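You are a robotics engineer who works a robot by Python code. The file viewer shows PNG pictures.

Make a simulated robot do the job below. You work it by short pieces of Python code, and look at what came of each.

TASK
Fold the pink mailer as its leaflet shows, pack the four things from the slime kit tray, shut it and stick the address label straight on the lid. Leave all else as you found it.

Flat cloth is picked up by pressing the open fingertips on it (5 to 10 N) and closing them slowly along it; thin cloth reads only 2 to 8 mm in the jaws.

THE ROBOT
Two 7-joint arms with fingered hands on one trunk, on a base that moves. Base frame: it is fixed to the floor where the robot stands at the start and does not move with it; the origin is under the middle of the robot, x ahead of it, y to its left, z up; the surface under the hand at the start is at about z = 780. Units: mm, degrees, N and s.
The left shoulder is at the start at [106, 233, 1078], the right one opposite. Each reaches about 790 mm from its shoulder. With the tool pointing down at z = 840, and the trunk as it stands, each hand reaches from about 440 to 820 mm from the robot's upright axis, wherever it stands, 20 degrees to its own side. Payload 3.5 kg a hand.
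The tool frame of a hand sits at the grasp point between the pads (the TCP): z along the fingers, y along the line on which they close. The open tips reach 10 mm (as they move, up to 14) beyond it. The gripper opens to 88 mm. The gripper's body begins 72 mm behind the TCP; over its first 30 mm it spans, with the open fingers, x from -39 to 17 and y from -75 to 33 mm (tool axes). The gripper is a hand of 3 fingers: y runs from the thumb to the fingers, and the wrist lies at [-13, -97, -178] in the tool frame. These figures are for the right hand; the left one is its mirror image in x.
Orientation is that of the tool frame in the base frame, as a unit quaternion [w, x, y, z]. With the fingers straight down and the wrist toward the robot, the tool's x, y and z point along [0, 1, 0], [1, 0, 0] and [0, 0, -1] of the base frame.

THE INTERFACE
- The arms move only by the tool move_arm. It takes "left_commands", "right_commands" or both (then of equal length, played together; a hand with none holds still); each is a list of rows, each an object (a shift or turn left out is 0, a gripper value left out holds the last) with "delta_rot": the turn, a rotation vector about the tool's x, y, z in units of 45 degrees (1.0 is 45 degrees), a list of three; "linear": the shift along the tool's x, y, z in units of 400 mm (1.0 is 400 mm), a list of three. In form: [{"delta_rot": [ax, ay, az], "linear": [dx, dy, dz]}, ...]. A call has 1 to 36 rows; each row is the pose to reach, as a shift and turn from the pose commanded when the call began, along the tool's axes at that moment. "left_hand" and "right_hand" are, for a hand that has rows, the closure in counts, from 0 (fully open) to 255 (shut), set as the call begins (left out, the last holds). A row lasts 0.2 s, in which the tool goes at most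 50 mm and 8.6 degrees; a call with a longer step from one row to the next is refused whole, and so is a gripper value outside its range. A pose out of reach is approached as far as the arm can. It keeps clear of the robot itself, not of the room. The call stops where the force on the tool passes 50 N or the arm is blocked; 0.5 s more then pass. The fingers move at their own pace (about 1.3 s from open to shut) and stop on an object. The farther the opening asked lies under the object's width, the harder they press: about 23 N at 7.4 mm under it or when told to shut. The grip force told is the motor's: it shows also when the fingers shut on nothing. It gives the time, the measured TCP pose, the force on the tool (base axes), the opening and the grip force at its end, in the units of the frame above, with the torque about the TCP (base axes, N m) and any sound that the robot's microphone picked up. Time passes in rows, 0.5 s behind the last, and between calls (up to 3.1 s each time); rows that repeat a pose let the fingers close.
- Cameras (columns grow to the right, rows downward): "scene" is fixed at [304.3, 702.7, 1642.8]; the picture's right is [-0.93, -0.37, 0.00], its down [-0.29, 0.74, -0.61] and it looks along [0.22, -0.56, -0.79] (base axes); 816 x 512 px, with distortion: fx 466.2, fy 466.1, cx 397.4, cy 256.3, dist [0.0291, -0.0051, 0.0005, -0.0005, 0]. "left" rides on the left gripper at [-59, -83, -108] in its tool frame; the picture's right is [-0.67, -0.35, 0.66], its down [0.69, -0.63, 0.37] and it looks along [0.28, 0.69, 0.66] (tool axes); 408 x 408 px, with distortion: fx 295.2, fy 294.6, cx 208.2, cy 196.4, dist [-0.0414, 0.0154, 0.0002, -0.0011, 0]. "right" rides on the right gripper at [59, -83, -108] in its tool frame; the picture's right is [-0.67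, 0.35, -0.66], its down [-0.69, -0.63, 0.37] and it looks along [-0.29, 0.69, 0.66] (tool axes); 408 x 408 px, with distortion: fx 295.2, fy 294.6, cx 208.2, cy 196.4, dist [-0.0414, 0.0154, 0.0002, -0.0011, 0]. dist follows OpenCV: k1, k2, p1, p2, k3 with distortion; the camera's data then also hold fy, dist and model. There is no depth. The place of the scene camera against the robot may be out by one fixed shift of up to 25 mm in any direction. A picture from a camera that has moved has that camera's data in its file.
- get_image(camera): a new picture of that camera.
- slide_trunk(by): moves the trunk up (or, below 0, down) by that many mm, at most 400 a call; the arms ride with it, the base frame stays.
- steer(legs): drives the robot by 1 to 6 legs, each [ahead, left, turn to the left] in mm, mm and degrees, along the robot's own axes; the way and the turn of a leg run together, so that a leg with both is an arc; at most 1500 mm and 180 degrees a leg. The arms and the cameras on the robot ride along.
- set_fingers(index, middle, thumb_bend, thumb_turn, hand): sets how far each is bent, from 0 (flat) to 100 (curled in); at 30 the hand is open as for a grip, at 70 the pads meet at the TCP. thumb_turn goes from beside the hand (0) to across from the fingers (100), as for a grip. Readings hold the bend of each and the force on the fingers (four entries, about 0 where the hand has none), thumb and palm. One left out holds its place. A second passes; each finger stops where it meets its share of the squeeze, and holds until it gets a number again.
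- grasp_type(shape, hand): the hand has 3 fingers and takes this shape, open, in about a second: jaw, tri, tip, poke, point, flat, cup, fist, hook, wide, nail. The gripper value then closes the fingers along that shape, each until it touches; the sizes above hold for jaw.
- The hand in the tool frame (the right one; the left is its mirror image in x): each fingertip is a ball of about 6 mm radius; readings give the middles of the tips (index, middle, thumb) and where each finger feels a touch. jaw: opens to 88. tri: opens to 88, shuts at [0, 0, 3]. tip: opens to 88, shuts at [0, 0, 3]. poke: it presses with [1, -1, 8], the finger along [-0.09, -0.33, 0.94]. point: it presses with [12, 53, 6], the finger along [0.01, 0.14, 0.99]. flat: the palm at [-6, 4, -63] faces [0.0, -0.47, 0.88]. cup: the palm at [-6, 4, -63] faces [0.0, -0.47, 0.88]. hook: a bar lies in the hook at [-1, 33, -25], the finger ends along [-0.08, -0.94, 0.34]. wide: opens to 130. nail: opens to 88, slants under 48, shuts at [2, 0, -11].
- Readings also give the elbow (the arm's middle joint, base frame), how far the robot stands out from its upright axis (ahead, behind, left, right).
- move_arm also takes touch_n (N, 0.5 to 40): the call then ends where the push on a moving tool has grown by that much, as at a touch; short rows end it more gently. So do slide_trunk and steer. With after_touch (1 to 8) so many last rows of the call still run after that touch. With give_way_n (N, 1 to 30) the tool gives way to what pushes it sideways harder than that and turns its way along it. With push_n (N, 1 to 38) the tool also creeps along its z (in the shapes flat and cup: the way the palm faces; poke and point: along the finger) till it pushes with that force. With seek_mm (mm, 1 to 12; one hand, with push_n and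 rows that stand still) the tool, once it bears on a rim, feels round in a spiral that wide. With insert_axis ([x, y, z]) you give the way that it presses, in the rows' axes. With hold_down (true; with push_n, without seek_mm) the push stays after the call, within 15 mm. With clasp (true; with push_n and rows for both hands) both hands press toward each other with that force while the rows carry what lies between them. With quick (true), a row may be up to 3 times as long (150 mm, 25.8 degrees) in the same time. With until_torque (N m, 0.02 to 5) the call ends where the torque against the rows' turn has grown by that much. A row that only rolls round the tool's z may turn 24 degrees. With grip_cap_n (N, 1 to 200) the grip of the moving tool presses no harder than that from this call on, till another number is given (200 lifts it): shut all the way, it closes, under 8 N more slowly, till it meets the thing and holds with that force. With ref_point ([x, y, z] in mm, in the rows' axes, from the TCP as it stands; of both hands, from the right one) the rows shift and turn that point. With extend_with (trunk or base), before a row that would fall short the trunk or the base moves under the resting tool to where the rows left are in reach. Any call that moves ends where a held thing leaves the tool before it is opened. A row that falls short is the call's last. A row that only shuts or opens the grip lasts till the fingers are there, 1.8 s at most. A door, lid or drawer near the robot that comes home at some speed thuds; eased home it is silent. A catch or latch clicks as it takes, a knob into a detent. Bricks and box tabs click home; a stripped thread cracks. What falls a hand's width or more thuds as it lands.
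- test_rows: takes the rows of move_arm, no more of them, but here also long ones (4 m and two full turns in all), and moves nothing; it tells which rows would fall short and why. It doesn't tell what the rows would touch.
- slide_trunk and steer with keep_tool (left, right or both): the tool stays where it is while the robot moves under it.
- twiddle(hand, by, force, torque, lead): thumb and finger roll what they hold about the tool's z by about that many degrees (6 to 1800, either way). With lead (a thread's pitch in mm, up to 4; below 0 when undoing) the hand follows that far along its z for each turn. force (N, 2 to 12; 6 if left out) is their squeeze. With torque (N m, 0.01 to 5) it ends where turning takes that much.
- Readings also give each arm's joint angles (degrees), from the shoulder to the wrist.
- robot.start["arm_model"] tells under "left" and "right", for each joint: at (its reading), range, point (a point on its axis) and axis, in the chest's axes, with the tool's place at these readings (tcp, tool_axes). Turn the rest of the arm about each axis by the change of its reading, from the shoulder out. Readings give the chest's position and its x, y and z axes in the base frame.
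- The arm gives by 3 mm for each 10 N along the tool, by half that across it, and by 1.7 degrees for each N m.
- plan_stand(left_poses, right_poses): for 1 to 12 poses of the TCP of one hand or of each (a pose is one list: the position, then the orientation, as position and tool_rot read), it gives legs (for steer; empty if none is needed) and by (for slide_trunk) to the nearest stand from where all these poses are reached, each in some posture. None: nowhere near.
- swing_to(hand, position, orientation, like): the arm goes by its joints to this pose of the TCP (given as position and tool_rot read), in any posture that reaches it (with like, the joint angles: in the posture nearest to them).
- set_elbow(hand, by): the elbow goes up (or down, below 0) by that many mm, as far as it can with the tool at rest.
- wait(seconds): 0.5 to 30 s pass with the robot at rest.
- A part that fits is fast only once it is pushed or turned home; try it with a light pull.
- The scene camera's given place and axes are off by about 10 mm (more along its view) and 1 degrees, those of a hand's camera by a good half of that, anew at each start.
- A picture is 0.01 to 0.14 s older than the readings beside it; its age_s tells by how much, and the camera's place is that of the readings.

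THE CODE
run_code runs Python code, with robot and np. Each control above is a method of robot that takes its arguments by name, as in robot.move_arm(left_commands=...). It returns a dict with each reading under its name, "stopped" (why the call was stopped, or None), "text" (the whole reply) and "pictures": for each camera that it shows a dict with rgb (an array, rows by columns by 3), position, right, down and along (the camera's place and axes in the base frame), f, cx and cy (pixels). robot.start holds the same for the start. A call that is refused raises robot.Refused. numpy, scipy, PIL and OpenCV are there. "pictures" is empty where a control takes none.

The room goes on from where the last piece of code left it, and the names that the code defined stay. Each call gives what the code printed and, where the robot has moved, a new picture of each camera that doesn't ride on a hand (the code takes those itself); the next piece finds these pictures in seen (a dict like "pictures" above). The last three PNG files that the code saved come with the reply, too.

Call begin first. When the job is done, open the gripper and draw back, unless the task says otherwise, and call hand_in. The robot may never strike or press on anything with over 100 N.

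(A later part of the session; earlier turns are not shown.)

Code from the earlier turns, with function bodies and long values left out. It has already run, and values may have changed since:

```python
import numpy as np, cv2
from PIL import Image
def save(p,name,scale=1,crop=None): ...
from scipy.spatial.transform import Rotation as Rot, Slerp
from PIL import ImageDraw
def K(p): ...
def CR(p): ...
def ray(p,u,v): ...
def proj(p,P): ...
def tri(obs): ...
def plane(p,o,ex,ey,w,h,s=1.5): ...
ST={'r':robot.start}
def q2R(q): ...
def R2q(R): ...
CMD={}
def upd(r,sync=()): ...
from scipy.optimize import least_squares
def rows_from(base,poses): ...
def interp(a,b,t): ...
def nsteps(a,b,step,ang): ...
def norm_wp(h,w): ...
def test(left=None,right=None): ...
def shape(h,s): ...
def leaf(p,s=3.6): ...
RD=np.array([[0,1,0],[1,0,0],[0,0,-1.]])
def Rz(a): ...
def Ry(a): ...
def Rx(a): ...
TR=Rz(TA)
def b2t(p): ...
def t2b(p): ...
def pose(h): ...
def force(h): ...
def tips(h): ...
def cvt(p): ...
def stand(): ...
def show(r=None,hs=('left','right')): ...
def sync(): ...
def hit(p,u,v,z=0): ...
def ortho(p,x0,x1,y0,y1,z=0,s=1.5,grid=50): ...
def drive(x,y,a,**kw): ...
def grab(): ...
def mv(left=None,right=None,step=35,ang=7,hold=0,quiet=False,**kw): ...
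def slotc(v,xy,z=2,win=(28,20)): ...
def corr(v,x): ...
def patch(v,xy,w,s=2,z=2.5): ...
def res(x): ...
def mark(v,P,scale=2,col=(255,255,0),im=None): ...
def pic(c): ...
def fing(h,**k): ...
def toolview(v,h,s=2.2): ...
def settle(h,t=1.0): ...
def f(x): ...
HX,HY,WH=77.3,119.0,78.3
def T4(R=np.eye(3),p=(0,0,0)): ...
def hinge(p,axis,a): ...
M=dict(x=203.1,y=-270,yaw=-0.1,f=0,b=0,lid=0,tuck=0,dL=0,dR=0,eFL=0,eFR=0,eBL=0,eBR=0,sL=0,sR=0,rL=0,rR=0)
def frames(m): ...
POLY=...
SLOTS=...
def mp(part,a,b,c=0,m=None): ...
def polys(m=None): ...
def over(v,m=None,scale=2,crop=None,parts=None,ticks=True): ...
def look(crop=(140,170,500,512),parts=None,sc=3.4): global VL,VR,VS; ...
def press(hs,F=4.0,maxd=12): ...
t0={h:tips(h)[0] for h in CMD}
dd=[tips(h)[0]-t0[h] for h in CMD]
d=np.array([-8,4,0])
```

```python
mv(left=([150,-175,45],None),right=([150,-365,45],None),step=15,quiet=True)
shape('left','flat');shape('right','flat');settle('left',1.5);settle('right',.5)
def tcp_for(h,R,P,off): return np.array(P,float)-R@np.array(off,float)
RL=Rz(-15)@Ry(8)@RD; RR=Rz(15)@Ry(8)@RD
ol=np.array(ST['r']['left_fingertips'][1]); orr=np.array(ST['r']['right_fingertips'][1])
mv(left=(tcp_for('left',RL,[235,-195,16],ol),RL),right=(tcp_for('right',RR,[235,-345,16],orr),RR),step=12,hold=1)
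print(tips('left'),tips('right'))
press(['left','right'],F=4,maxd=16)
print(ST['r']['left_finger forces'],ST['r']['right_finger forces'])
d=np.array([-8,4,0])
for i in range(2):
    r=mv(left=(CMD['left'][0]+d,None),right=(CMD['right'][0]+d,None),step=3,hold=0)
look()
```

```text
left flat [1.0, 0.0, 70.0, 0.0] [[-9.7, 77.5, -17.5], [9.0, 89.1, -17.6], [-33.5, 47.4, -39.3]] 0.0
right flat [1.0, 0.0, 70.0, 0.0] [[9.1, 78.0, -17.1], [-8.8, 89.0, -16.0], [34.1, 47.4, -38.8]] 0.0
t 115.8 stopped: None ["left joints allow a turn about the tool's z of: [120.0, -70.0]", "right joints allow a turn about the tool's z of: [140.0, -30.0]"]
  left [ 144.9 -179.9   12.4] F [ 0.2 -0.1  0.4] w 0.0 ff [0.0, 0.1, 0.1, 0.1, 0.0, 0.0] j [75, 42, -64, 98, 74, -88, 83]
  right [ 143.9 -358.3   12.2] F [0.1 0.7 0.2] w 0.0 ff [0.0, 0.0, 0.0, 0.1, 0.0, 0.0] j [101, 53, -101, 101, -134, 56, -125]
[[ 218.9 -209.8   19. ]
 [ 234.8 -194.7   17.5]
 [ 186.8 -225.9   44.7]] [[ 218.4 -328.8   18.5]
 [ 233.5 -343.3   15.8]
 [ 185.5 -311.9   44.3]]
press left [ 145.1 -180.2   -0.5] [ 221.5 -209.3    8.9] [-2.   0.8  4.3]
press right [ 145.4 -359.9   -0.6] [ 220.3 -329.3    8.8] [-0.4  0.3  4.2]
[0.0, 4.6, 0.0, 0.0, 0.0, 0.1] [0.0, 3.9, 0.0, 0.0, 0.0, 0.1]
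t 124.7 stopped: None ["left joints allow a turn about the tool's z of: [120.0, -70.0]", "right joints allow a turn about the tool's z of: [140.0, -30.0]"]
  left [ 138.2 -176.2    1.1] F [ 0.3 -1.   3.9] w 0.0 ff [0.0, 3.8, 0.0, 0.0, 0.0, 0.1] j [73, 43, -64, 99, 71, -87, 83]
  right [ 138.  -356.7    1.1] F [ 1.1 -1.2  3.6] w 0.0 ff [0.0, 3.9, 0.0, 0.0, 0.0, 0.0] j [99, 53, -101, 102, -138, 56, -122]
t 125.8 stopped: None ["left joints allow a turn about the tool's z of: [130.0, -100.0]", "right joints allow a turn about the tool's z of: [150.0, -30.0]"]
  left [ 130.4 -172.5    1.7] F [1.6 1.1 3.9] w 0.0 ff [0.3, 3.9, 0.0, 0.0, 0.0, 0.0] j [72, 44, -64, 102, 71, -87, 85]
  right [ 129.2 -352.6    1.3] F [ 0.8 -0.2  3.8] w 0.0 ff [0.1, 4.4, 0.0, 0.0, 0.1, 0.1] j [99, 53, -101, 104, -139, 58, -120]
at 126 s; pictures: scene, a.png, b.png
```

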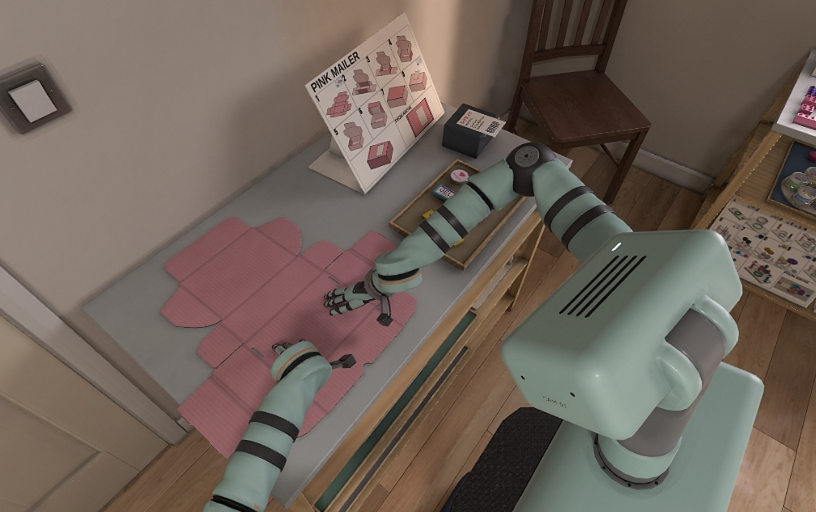

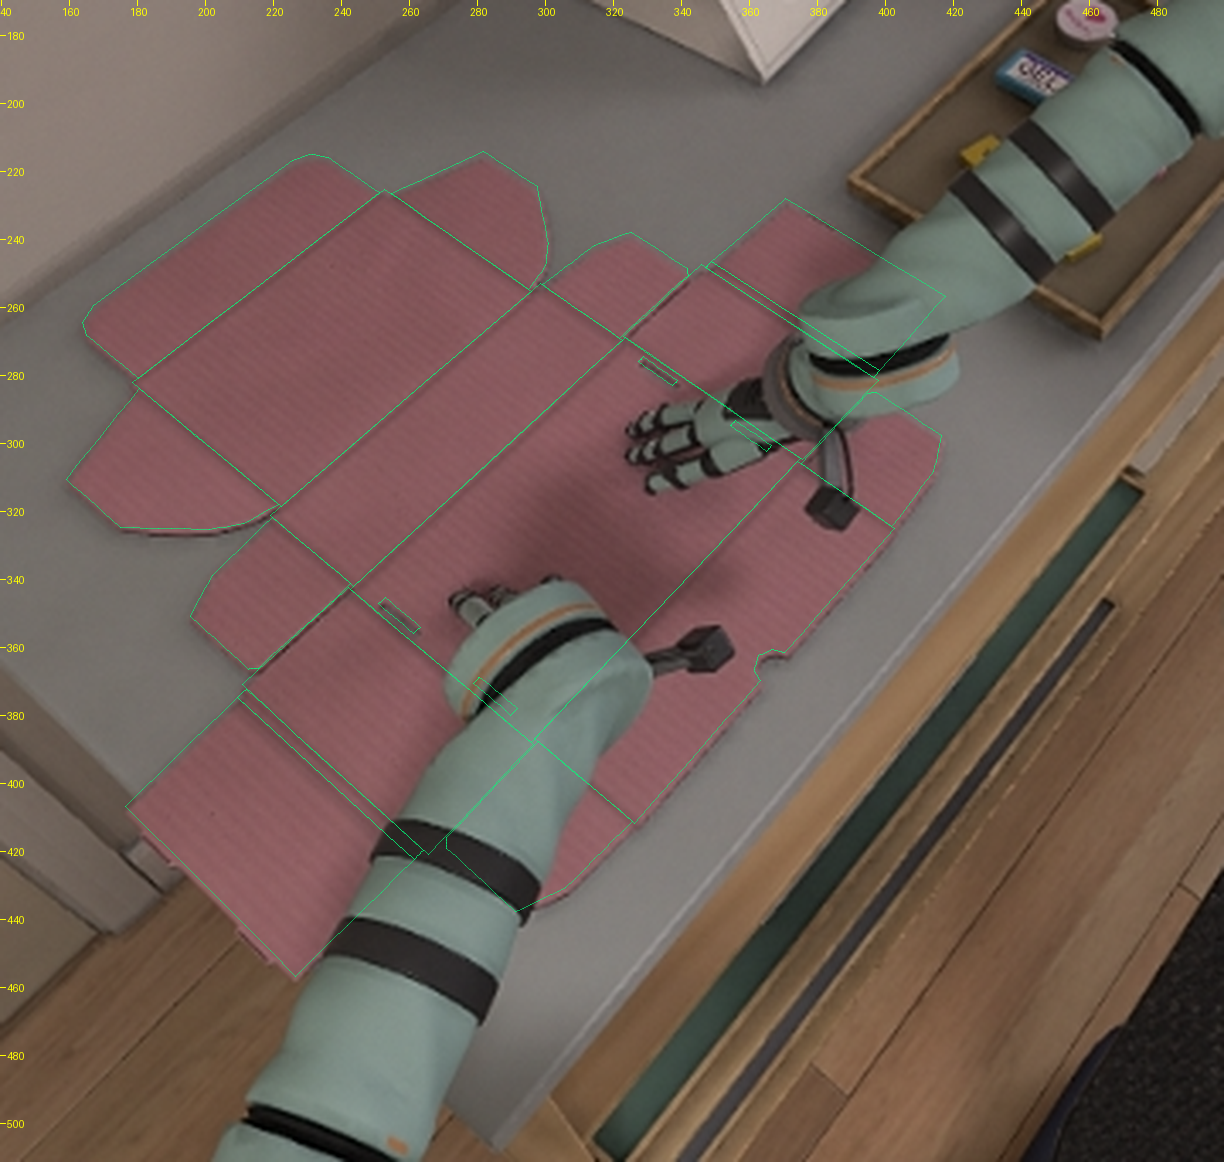

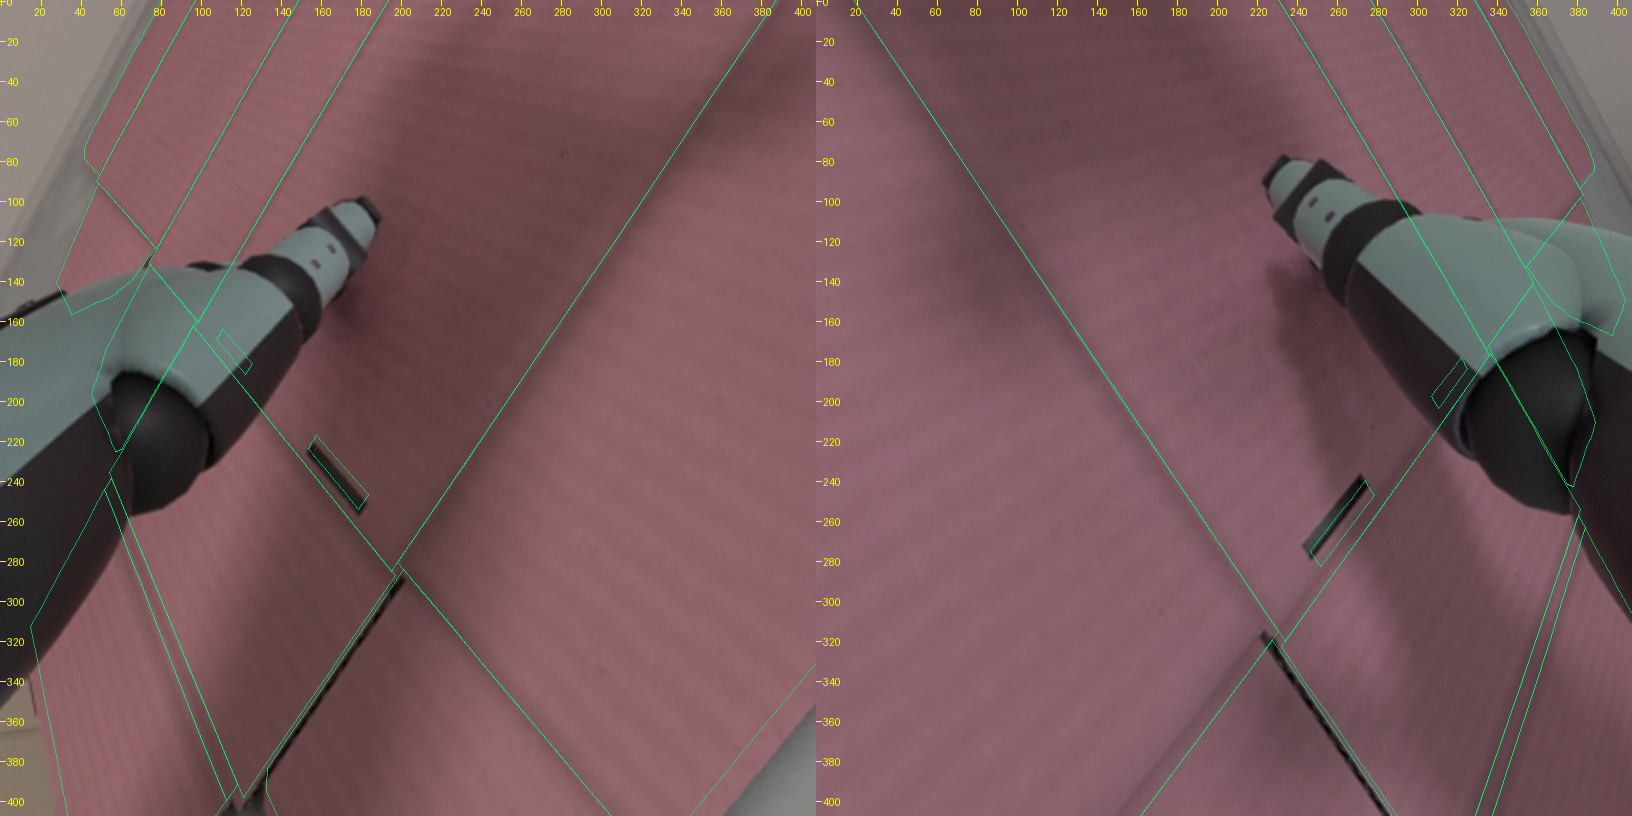

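```python
M['x'],M['y']=200.0,-268.5
mv(left=(CMD['left'][0]+[0,0,50],None),right=(CMD['right'][0]+[0,0,50],None),step=20,quiet=True)
shape('left','jaw');shape('right','jaw');robot.wait(seconds=1)
shape('left','poke');shape('right','poke');settle('left',1.5);settle('right',.5)
RL=Rz(-10)@RD; RR=Rz(10)@RD
def tipoff(h,i=0): return np.array(ST['r'][h+'_fingertips'][i],float)
def at(h,P,R,i=0): return (tcp_for(h,R,P,tipoff(h,i)),R)
pl=mp('base',92,197);pr=mp('base',92,-197);pl[2]=pr[2]=40
mv(left=at('left',pl,RL),right=at('right',pr,RR),quiet=True)
pl[2]=pr[2]=12
mv(left=at('left',pl,RL),right=at('right',pr,RR),step=10,hold=1,quiet=True)
def press(hs,F=4.0,maxd=12,z0=8.8):
    d={h:0 for h in hs}
    for it in range(12):
        a={}
        for h in hs:
            f=TR.T@np.array(ST['r'].get(h+'_mean force',ST['r'][h+'_contact_force']))
            if f[2]<F*0.8 and d[h]<maxd:
                gap=tips(h)[:,2].min()-z0
                s=min(4,max(0,gap)+min(1.5,max(0.5,(F-max(f[2],0))/3))); d[h]+=s; a[h]=(CMD[h][0]-[0,0,s],None)
        if not a: break
        r=mv(**a,hold=2,quiet=None)
    for h in hs: print('press',h,CMD[h][0],tips(h)[0],force(h))
_mv=mv
def mv(left=None,right=None,step=35,ang=7,hold=0,quiet=False,tol=9,**kw):
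    W={h:norm_wp(h,w) for h,w in (('left',left),('right',right)) if w is not None}
    n=max(len(w) for w in W.values())
    for h in W: W[h]=W[h]+[W[h][-1]]*(n-len(W[h]))
    P={h:[] for h in W}; prev={h:CMD[h] for h in W}
    for i in range(n):
        k=max(nsteps(prev[h],W[h][i],step,ang) for h in W)
        for h in W:
            P[h]+=[interp(prev[h],W[h][i],(j+1)/k) for j in range(k)]; prev[h]=W[h][i]
    for h in W: P[h]+=[P[h][-1]]*hold
    N=len(next(iter(P.values()))); i=0
    while i<N:
        j=min(N,i+36)
        a={h+'_commands':rows_from(CMD[h],P[h][i:j]) for h in W}
        r=robot.move_arm(**a,**kw); upd(r)
        short='out of reach' in r['text']
        for h in W:
            if r['stopped'] or short or any(k in kw for k in ('push_n','give_way_n')): CMD[h]=pose(h)
            else: CMD[h]=P[h][j-1]
        if r['stopped'] or short: break
        i=j
    bad=False
    for h in W:
        e=np.linalg.norm(pose(h)[0]-P[h][-1][0]); ea=np.degrees(Rot.from_matrix(pose(h)[1].T@P[h][-1][1]).magnitude())
        if (e>tol or ea>3.5) and not any(k in kw for k in ('push_n','touch_n')): print('  !',h,'off target by',round(e,1),'mm',round(ea,1),'deg'); bad=True
    r['bad']=bad or short or bool(r['stopped'])
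    if quiet is False or r['bad']: show(r,tuple(W))
    return r
press(['left','right'],F=2,z0=6.5)
look()
```

```text
left poke [70.0, 93.0, 100.0, 100.0] [[-1.3, 1.6, 3.4], [6.7, -2.3, -39.1], [-5.2, -1.4, -34.0]] 0.0
right poke [71.0, 92.0, 100.0, 100.0] [[2.0, 1.3, 2.8], [-8.5, -3.3, -38.5], [5.4, -2.7, -34.7]] 0.0
  ! right off target by 4.5 mm 0.4 deg
t 137.0 stopped: None ["left joints allow a turn about the tool's z of: [50.0, -80.0]", "right joints allow a turn about the tool's z of: [80.0, 0.0]"]
  left [291.5 -69.   45.1] F [-0.2  0.4 -0.5] w 0.0 ff [0.0, 0.0, 0.0, 0.0, 0.1, 0.0] j [77, 43, -55, 68, 73, -69, 51]
  right [ 287.1 -469.6   44.7] F [-0.1 -0.   0.5] w 0.0 ff [0.0, 0.0, 0.0, 0.0, 0.2, 0.0] j [96, 54, -96, 69, -110, 43, -154]
press left [291.  -70.1   7.8] [292.9 -70.8   6.6] [0.8 0.5 2.9]
press right [ 290.7 -467.9    6.8] [ 290.6 -467.3    8. ] [-0.3  0.7  2.7]
at 142 s; pictures: scene, a.png, b.png
```

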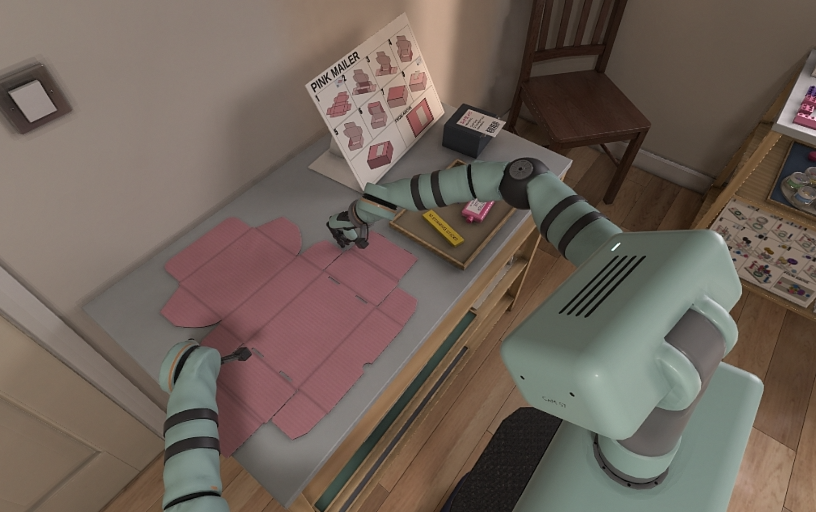

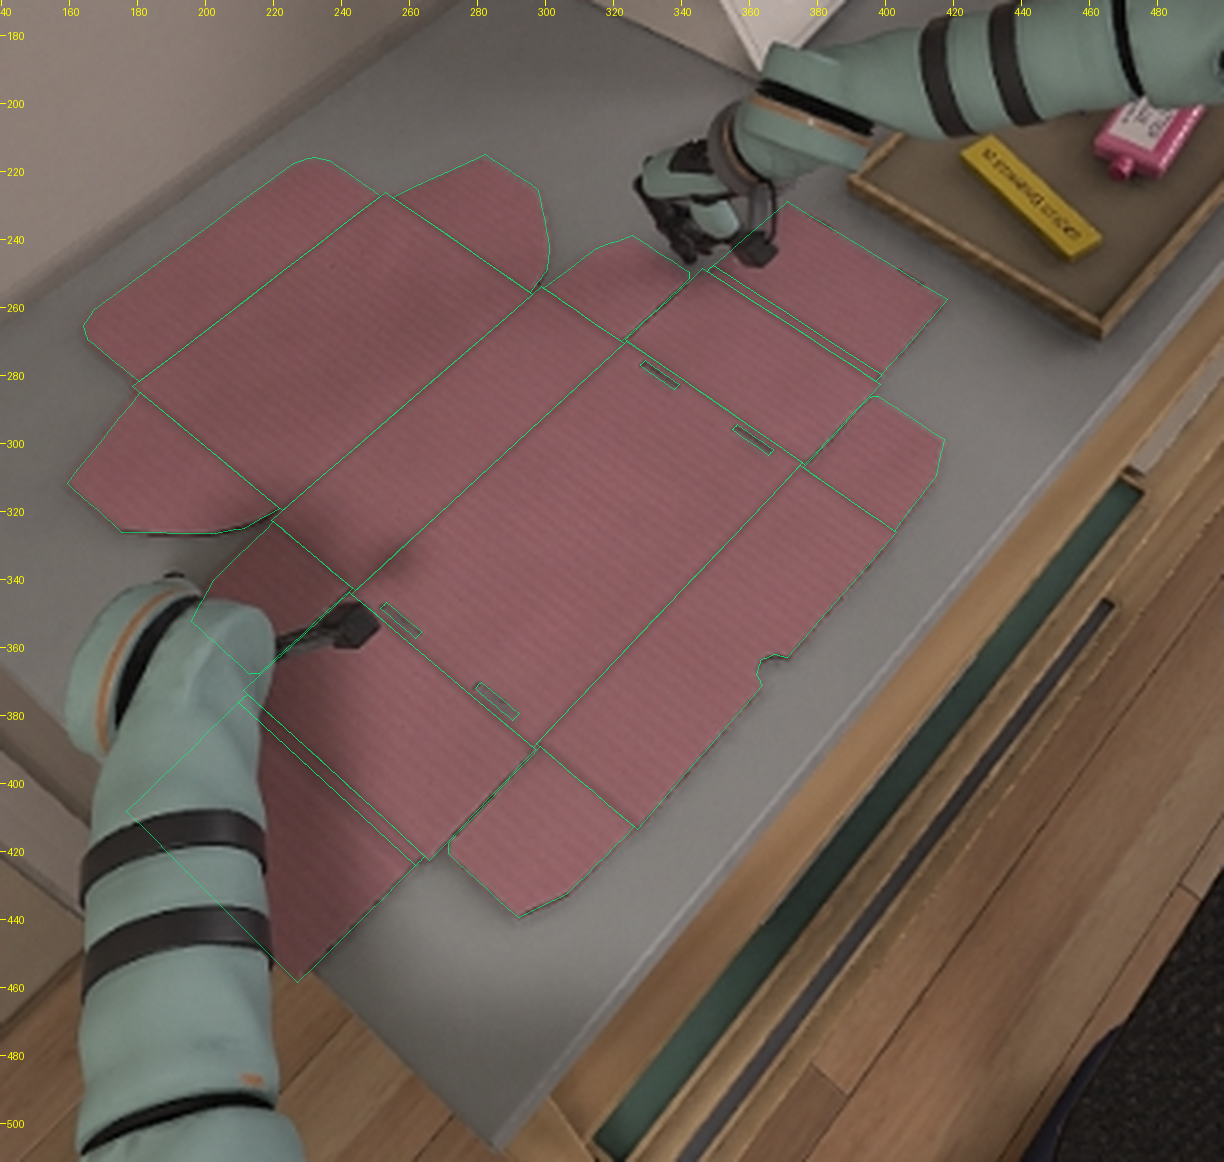

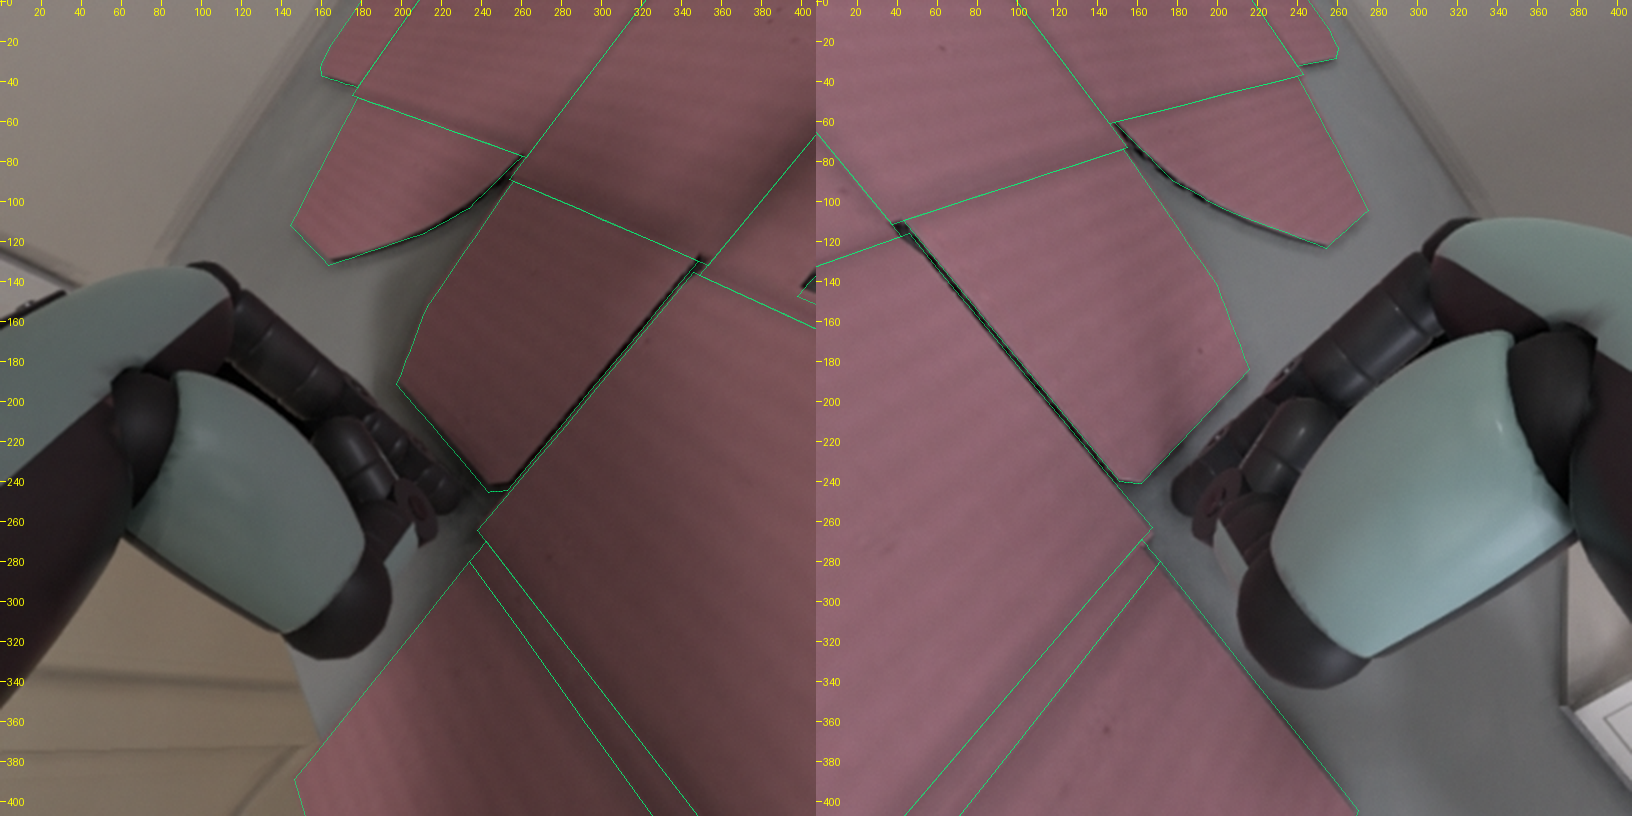

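```python
mv(left=(CMD['left'][0]+[-3,-2,0.3],None),right=(CMD['right'][0]+[-3,3,0.3],None),step=3,quiet=True)
d=np.array([-45,15,0])
mv(left=(CMD['left'][0]+d,None),right=(CMD['right'][0]+d,None),step=6)
print(tips('left')[0],tips('right')[0])
tl,tr=tips('left')[0],tips('right')[0]
M['x']=(tl[0]+tr[0])/2-84; M['y']=(tl[1]+tr[1])/2; M['yaw']=np.degrees(np.arctan2(tr[0]-tl[0],tl[1]-tr[1]))
look()
```

```text
t 145.2 stopped: None ["left joints allow a turn about the tool's z of: [80.0, -100.0]", "right joints allow a turn about the tool's z of: [100.0, -10.0]"]
  left [243.3 -57.1   8.9] F [1.4 0.7 5.2] w 0.0 ff [4.5, 0.0, 0.1, 0.0, 0.1, 0.1] j [70, 50, -57, 82, 68, -67, 60]
  right [ 242.3 -450.3    9.3] F [ 0.8 -2.2  5.2] w 0.0 ff [6.0, 0.0, 0.0, 0.1, 0.0, 0.0] j [94, 56, -98, 82, -128, 42, -135]
[244.9 -58.7   6. ] [ 243.7 -448.     6.1]
at 145 s; pictures: scene, a.png, b.png
```

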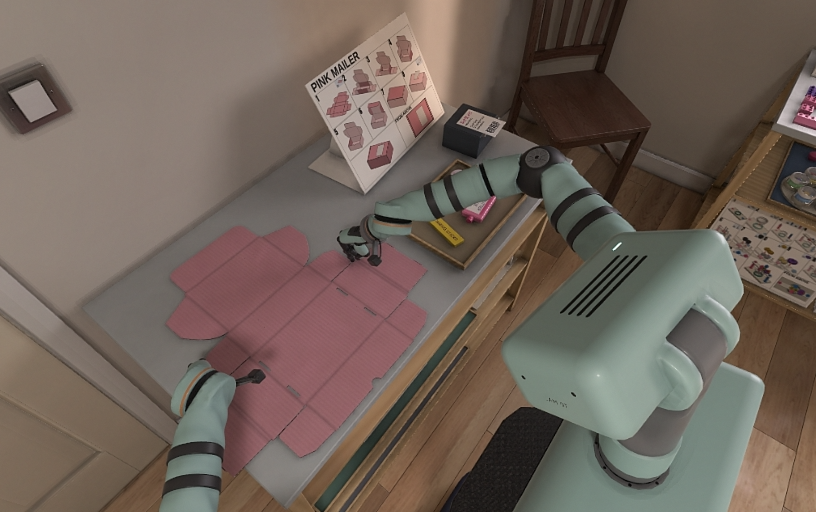

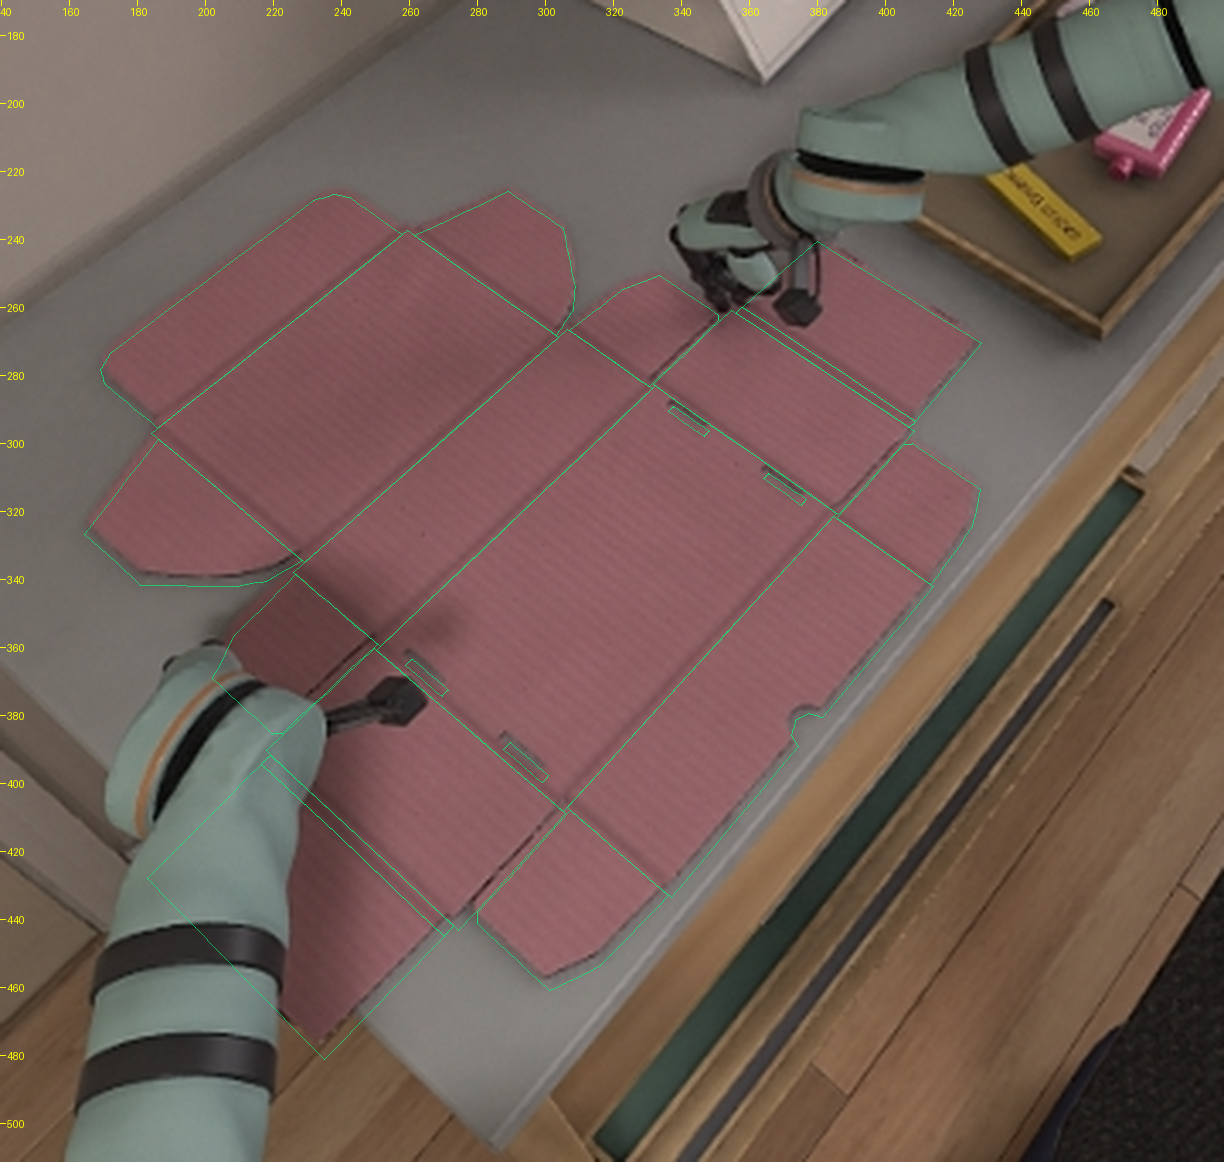

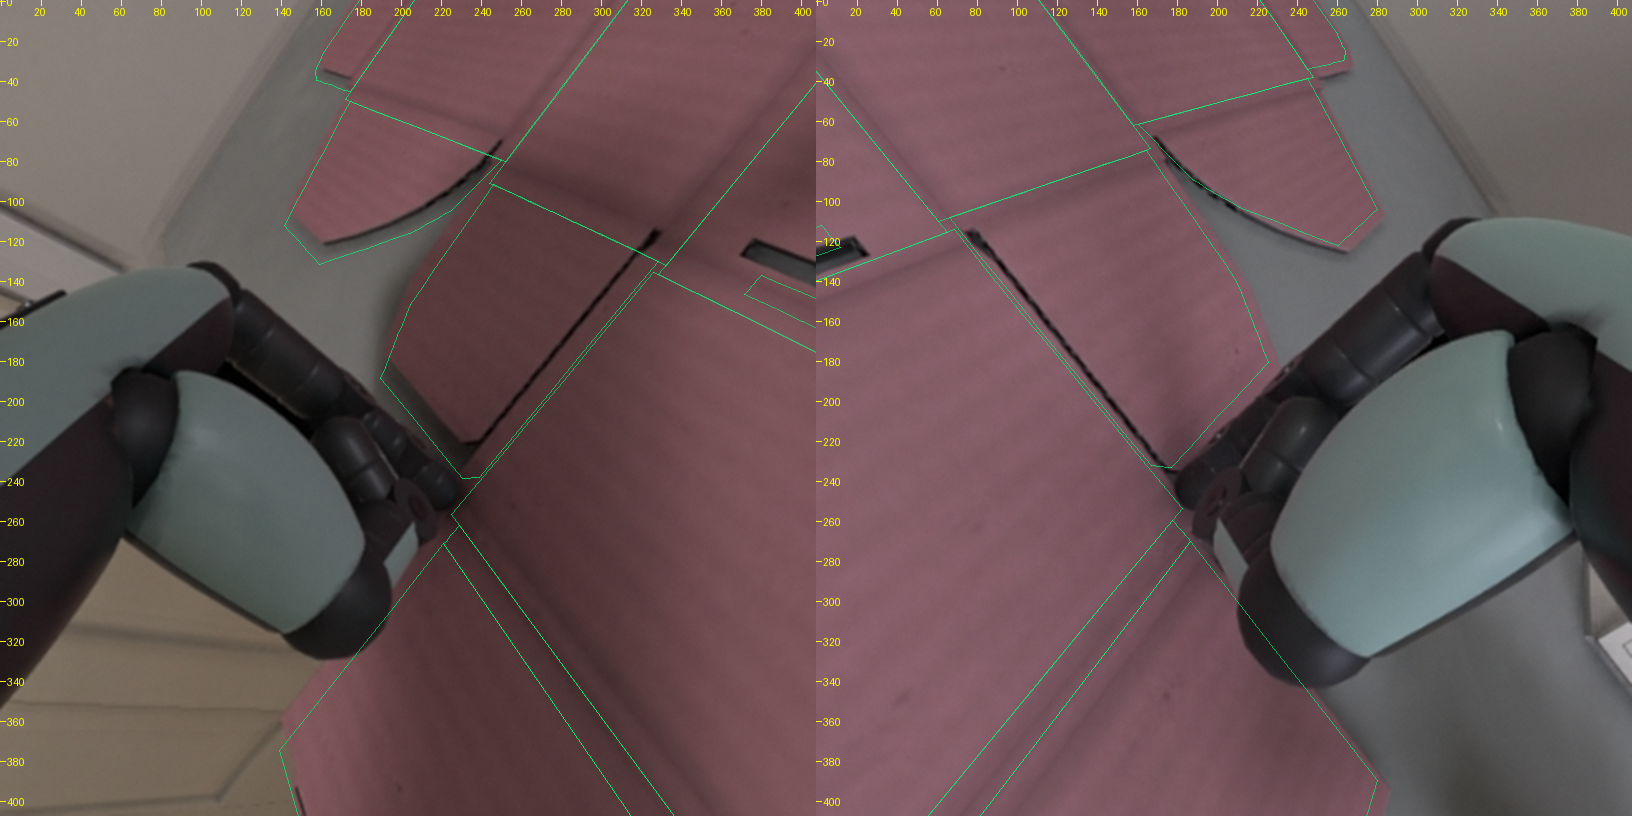

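```python
d=np.array([-66,22,0.8])
mv(left=(CMD['left'][0]+d,None),right=(CMD['right'][0]+d,None),step=6)
tl,tr=tips('left')[0],tips('right')[0]; print(tl,tr)
M['x']=(tl[0]+tr[0])/2-81.5; M['y']=tr[1]+191.5; M['yaw']=np.degrees(np.arctan2(tr[0]-tl[0],tl[1]-tr[1]))
mv(left=[(CMD['left'][0]+[4,2,3],None),(CMD['left'][0]+[4,2,120],None)],right=[(CMD['right'][0]+[4,-3,3],None),(CMD['right'][0]+[4,-3,120],None)],step=25,quiet=True)
drive(-500,-240,0)
look()
```

```text
t 148.1 stopped: None ["left joints allow a turn about the tool's z of: [130.0, -70.0]", "right joints allow a turn about the tool's z of: [150.0, -20.0]"]
  left [175.8 -35.1  10.2] F [2.5 1.5 4.1] w 0.0 ff [5.7, 0.1, 0.0, 0.0, 0.1, 0.0] j [62, 61, -55, 102, 65, -71, 70]
  right [ 176.9 -428.9    9.3] F [ 1.5 -1.1  6.5] w 0.0 ff [7.7, 0.0, 0.1, 0.0, 0.0, 0.0] j [94, 62, -98, 101, -144, 51, -120]
[177.5 -36.7   7.3] [ 180.  -427.3    6.5]
stand [-500.1 -239.7   -0.3] None
at 151 s; pictures: scene, a.png, b.png
```

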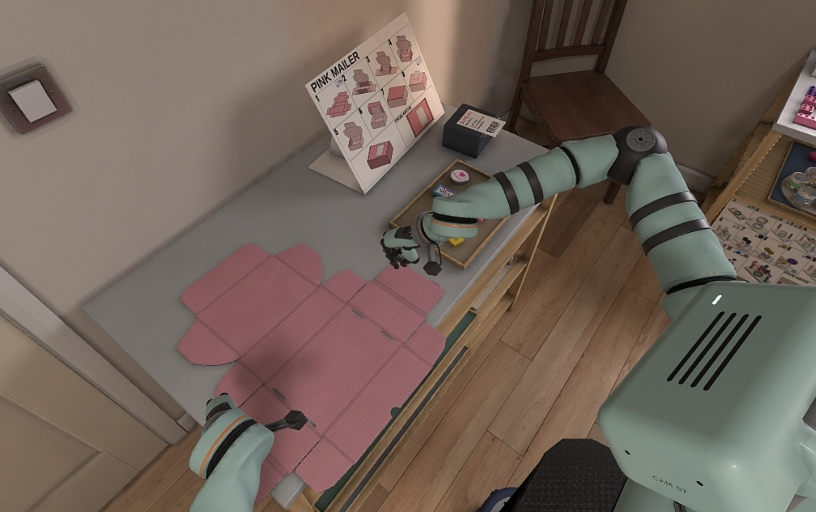

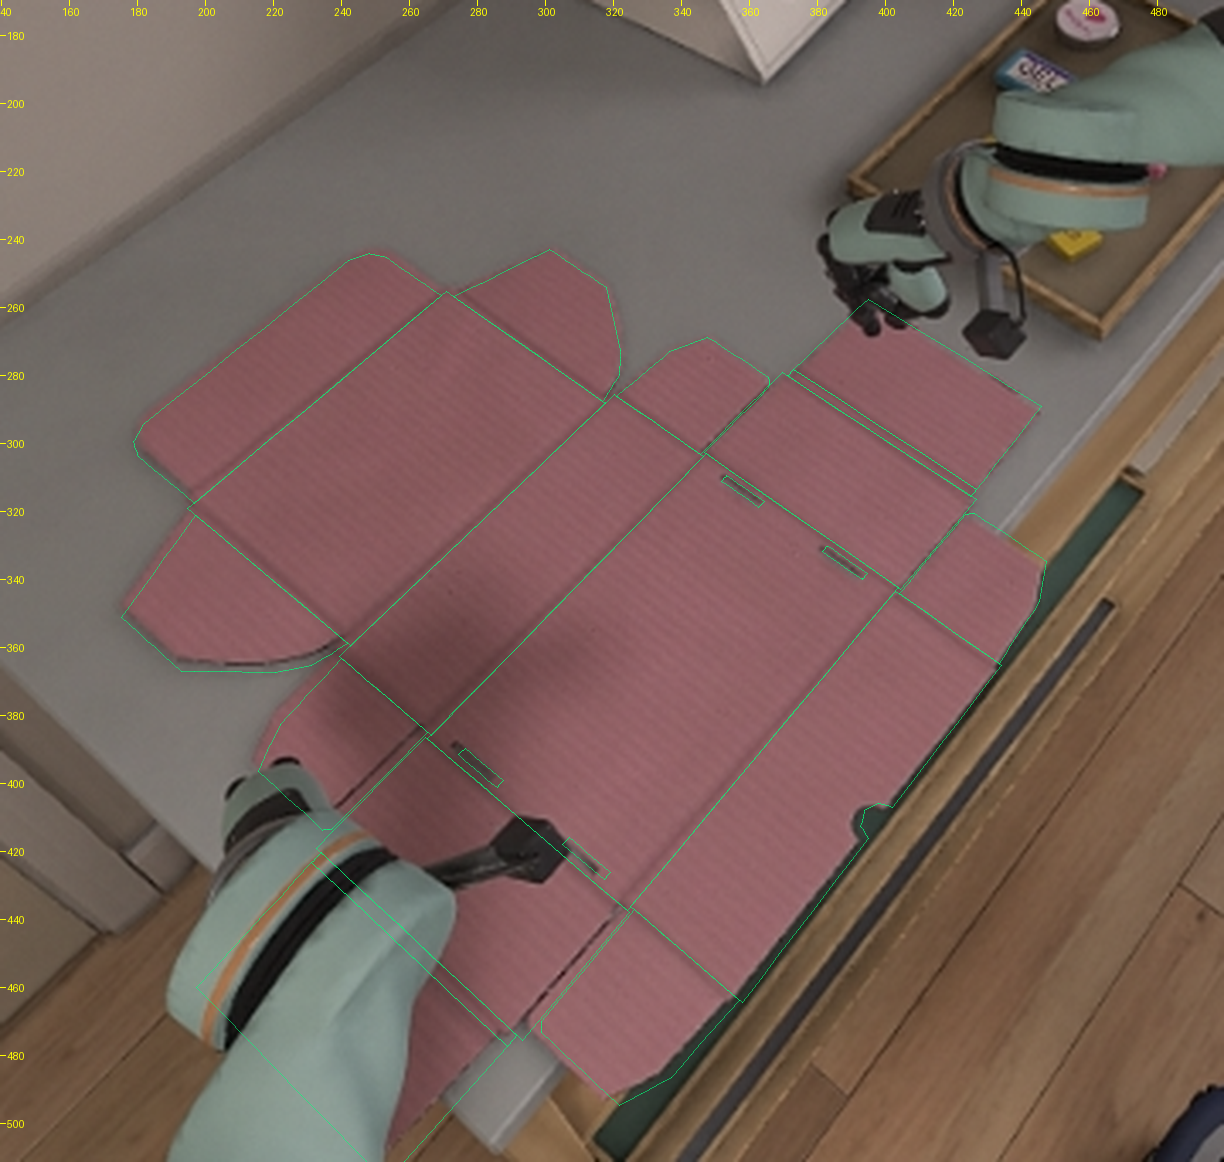

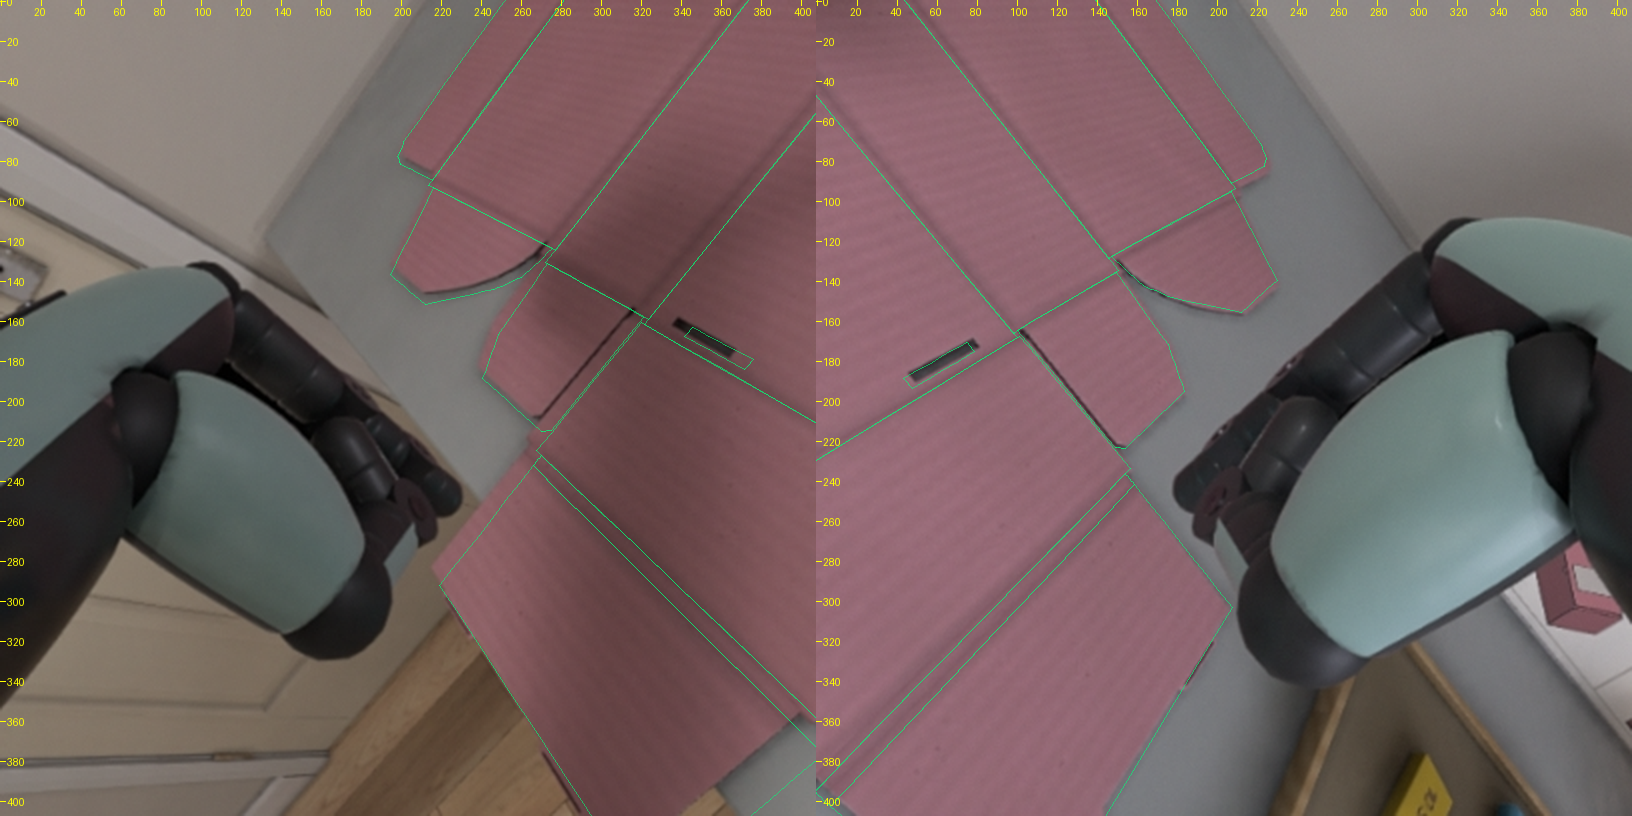

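```python
from scipy import ndimage as ndi
from matplotlib.path import Path as MPath
```

```text
Traceback (most recent call last):
  File "code26", line 3, in <module>
    from matplotlib.path import Path as MPath
ModuleNotFoundError: No module named 'matplotlib'
at 151 s; pictures: none, as the robot has not moved
```

```python
from scipy import ndimage as ndi
def inpoly(Q,P):
    P=np.array(P,float); x,y=Q[:,0],Q[:,1]; c=np.zeros(len(Q),bool)
    for i in range(len(P)):
        a,b=P[i],P[i-1]
        if a[1]!=b[1]: c^=((a[1]>y)!=(b[1]>y))&(x<(b[0]-a[0])*(y-a[1])/(b[1]-a[1])+a[0])
    return c
ED=[]
for k,P in list(POLY.items())+[('base',s_) for s_ in SLOTS]:
    P=np.array(P,float)
    if k in('tL','tR'): continue
    for i in range(len(P)):
        a,b=P[i],P[(i+1)%len(P)]; Ln=np.linalg.norm(b-a)
        if Ln<10: continue
        n=max(1,int(Ln/7))
        for t in (np.arange(n)+0.5)/n: ED.append((k,a+(b-a)*t,(b-a)/Ln))
EK=np.array([e[0] for e in ED]); EP=np.array([[e[1][0],e[1][1],0,1] for e in ED]); ET=np.array([[e[2][0],e[2][1],0,0] for e in ED])
EI={k:np.where(EK==k)[0] for k in set(EK)}
def epts(m):
    F=frames(m); P=np.zeros((len(ED),3)); T=P.copy()
    for k,i in EI.items(): P[i]=(EP[i]@F[k].T)[:,:3]; T[i]=(ET[i]@F[k].T)[:,:3]
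    return P,T,F
def visible(P,F,c):
    vis=np.ones(len(P),bool)
    for k,poly in POLY.items():
        Ti=np.linalg.inv(F[k]); a=(Ti@np.r_[c,1])[:3]; Q=P@Ti[:3,:3].T+Ti[:3,3]
        with np.errstate(all='ignore'):
            t=a[2]/(a[2]-Q[:,2]); X=a+(Q-a)*t[:,None]
            vis&=~((t>0)&(t<1)&(np.abs(Q[:,2])>0.8)&inpoly(X,poly))
    return vis
def prep(v):
    if 'g' not in v:
        im=v['rgb'].astype(np.float32)+8
        v['pk']=ndi.gaussian_filter(np.minimum((im[...,0]-im[...,1])/im[...,0]-0.17,(im[...,2]-im[...,1])/im[...,0]+0.04),0.7)
        v['g']=[ndi.gaussian_filter(np.log(im[...,c]),0.7) for c in (0,1)]
    return v
def samp(I,uv): return ndi.map_coordinates(I,[uv[...,1],uv[...,0]],order=1,mode='nearest')
def profiles(v,P,T,F,R,sel=None):
    prep(v); uv=proj(v,P); tt=proj(v,P+T)-uv; H,W=v['pk'].shape
    ok=visible(P,F,v['position'])&(uv[:,0]>3)&(uv[:,1]>3)&(uv[:,0]<W-4)&(uv[:,1]<H-4)
    if sel is not None: ok&=sel
    idx=np.where(ok)[0]; n=np.c_[-tt[idx,1],tt[idx,0]]; n/=np.linalg.norm(n,axis=1,keepdims=True)+1e-9
    s=np.arange(-R,R+.01,0.5); U=uv[idx,None]+s[None,:,None]*n[:,None]
    g=0
    for d in (-1.2,0,1.2):
        Ud=U+d*np.c_[n[:,1],-n[:,0]][:,None]
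        a=[samp(I,Ud+n[:,None])-samp(I,Ud-n[:,None]) for I in v['g']]
        g=g+np.stack([a[0],2*(a[0]-a[1])])
    g=np.linalg.norm(g/3,axis=0)
    pk=np.maximum(samp(v['pk'],U+2*n[:,None]),samp(v['pk'],U-2*n[:,None]))>0
    return idx,uv[idx],n,s,np.minimum(g,0.35)*pk
def score(m,views,sel=None):
    P,T,F=epts(m); tot=0
    for v in views:
        idx,uv,n,s,g=profiles(v,P,T,F,1,sel); tot+=(np.sqrt(g.max(1))-0.2).sum() if len(idx) else 0
    return tot
DEP={'f':['f','eFL','eFR'],'b':['b','eBL','eBR'],'lid':['lid','dL','dR','tuck'],'sL':['sL'],'sR':['sR']}
def scan(k,lo,hi,views=None,step=1.0):
    views=views or [VS,VL,VR]; sel=np.isin(EK,DEP.get(k,[k])) if k not in('x','y','yaw') else None
    A=np.arange(lo,hi+.01,step); sc=np.array([score({**M,k:a},views,sel) for a in A]); M[k]=float(A[sc.argmax()])
    pk=[i for i in np.argsort(-sc) if sc[i]>=sc[max(0,i-3):i+4].max()][:3]
    print('scan',k,[(round(float(A[i]),1),round(float(sc[i]),1)) for i in pk])
def fit(ks,views=None,Rs=(6,4,3,2),parts=None):
    views=views or [VS,VL,VR]; ks=ks.split() if isinstance(ks,str) else ks; x0=np.array([M[k] for k in ks],float)
    sel=np.isin(EK,parts) if parts else None
    for R in Rs:
        P,T,F=epts(M); O=[]
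        for v in views:
            Rv=R if v['cam']=='scene' else R*1.7
            idx,uv,n,s,g=profiles(v,P,T,F,Rv,sel)
            if not len(idx): continue
            gg=g*np.exp(-0.5*(s/(Rv*0.9))**2); j=gg.argmax(1); gm=g[np.arange(len(j)),j]; ok=(gm>0.07)&(j>0)&(j<len(s)-1)
            O.append((v,idx[ok],uv[ok]+n[ok]*s[j[ok],None],n[ok],np.sqrt(gm[ok]/0.35)*(1 if v['cam']=='scene' else 0.55)))
        def f(x):
            P,_,_=epts({**M,**dict(zip(ks,x))})
            return np.concatenate([((proj(v,P[i])-u)*n).sum(1)*w for v,i,u,n,w in O if len(i)]+[(x-x0)*0.03])
        s=least_squares(f,[M[k] for k in ks],loss='cauchy',f_scale=0.7,max_nfev=15)
        M.update({k:round(float(a),1) for k,a in zip(ks,s.x)})
    sd=np.sqrt(np.diag(np.linalg.inv(s.jac.T@s.jac+1e-6*np.eye(len(ks)))))
    print('fit',{k:(M[k],round(float(e),1)) for k,e in zip(ks,sd)},'n',len(s.fun),'med',round(float(np.median(abs(s.fun))),2))
def draw(crop=(140,170,500,512),parts=None,sc=3.4):
    save(over(VS,scale=sc,crop=crop,parts=parts),'a.png'); save(np.hstack([over(VL,parts=parts),over(VR,parts=parts)]),'b.png')
def snap():
    global VS,VL,VR
    VS,VL,VR=pic('scene'),pic('left'),pic('right')
fit('x y yaw f'); draw()
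```

```text
fit {'x': (101.9, 0.2), 'y': (-234.4, 0.2), 'yaw': (-0.8, 0.0), 'f': (-9.2, 3.2)} n 1054 med 0.26
at 151 s; pictures: a.png, b.png
```

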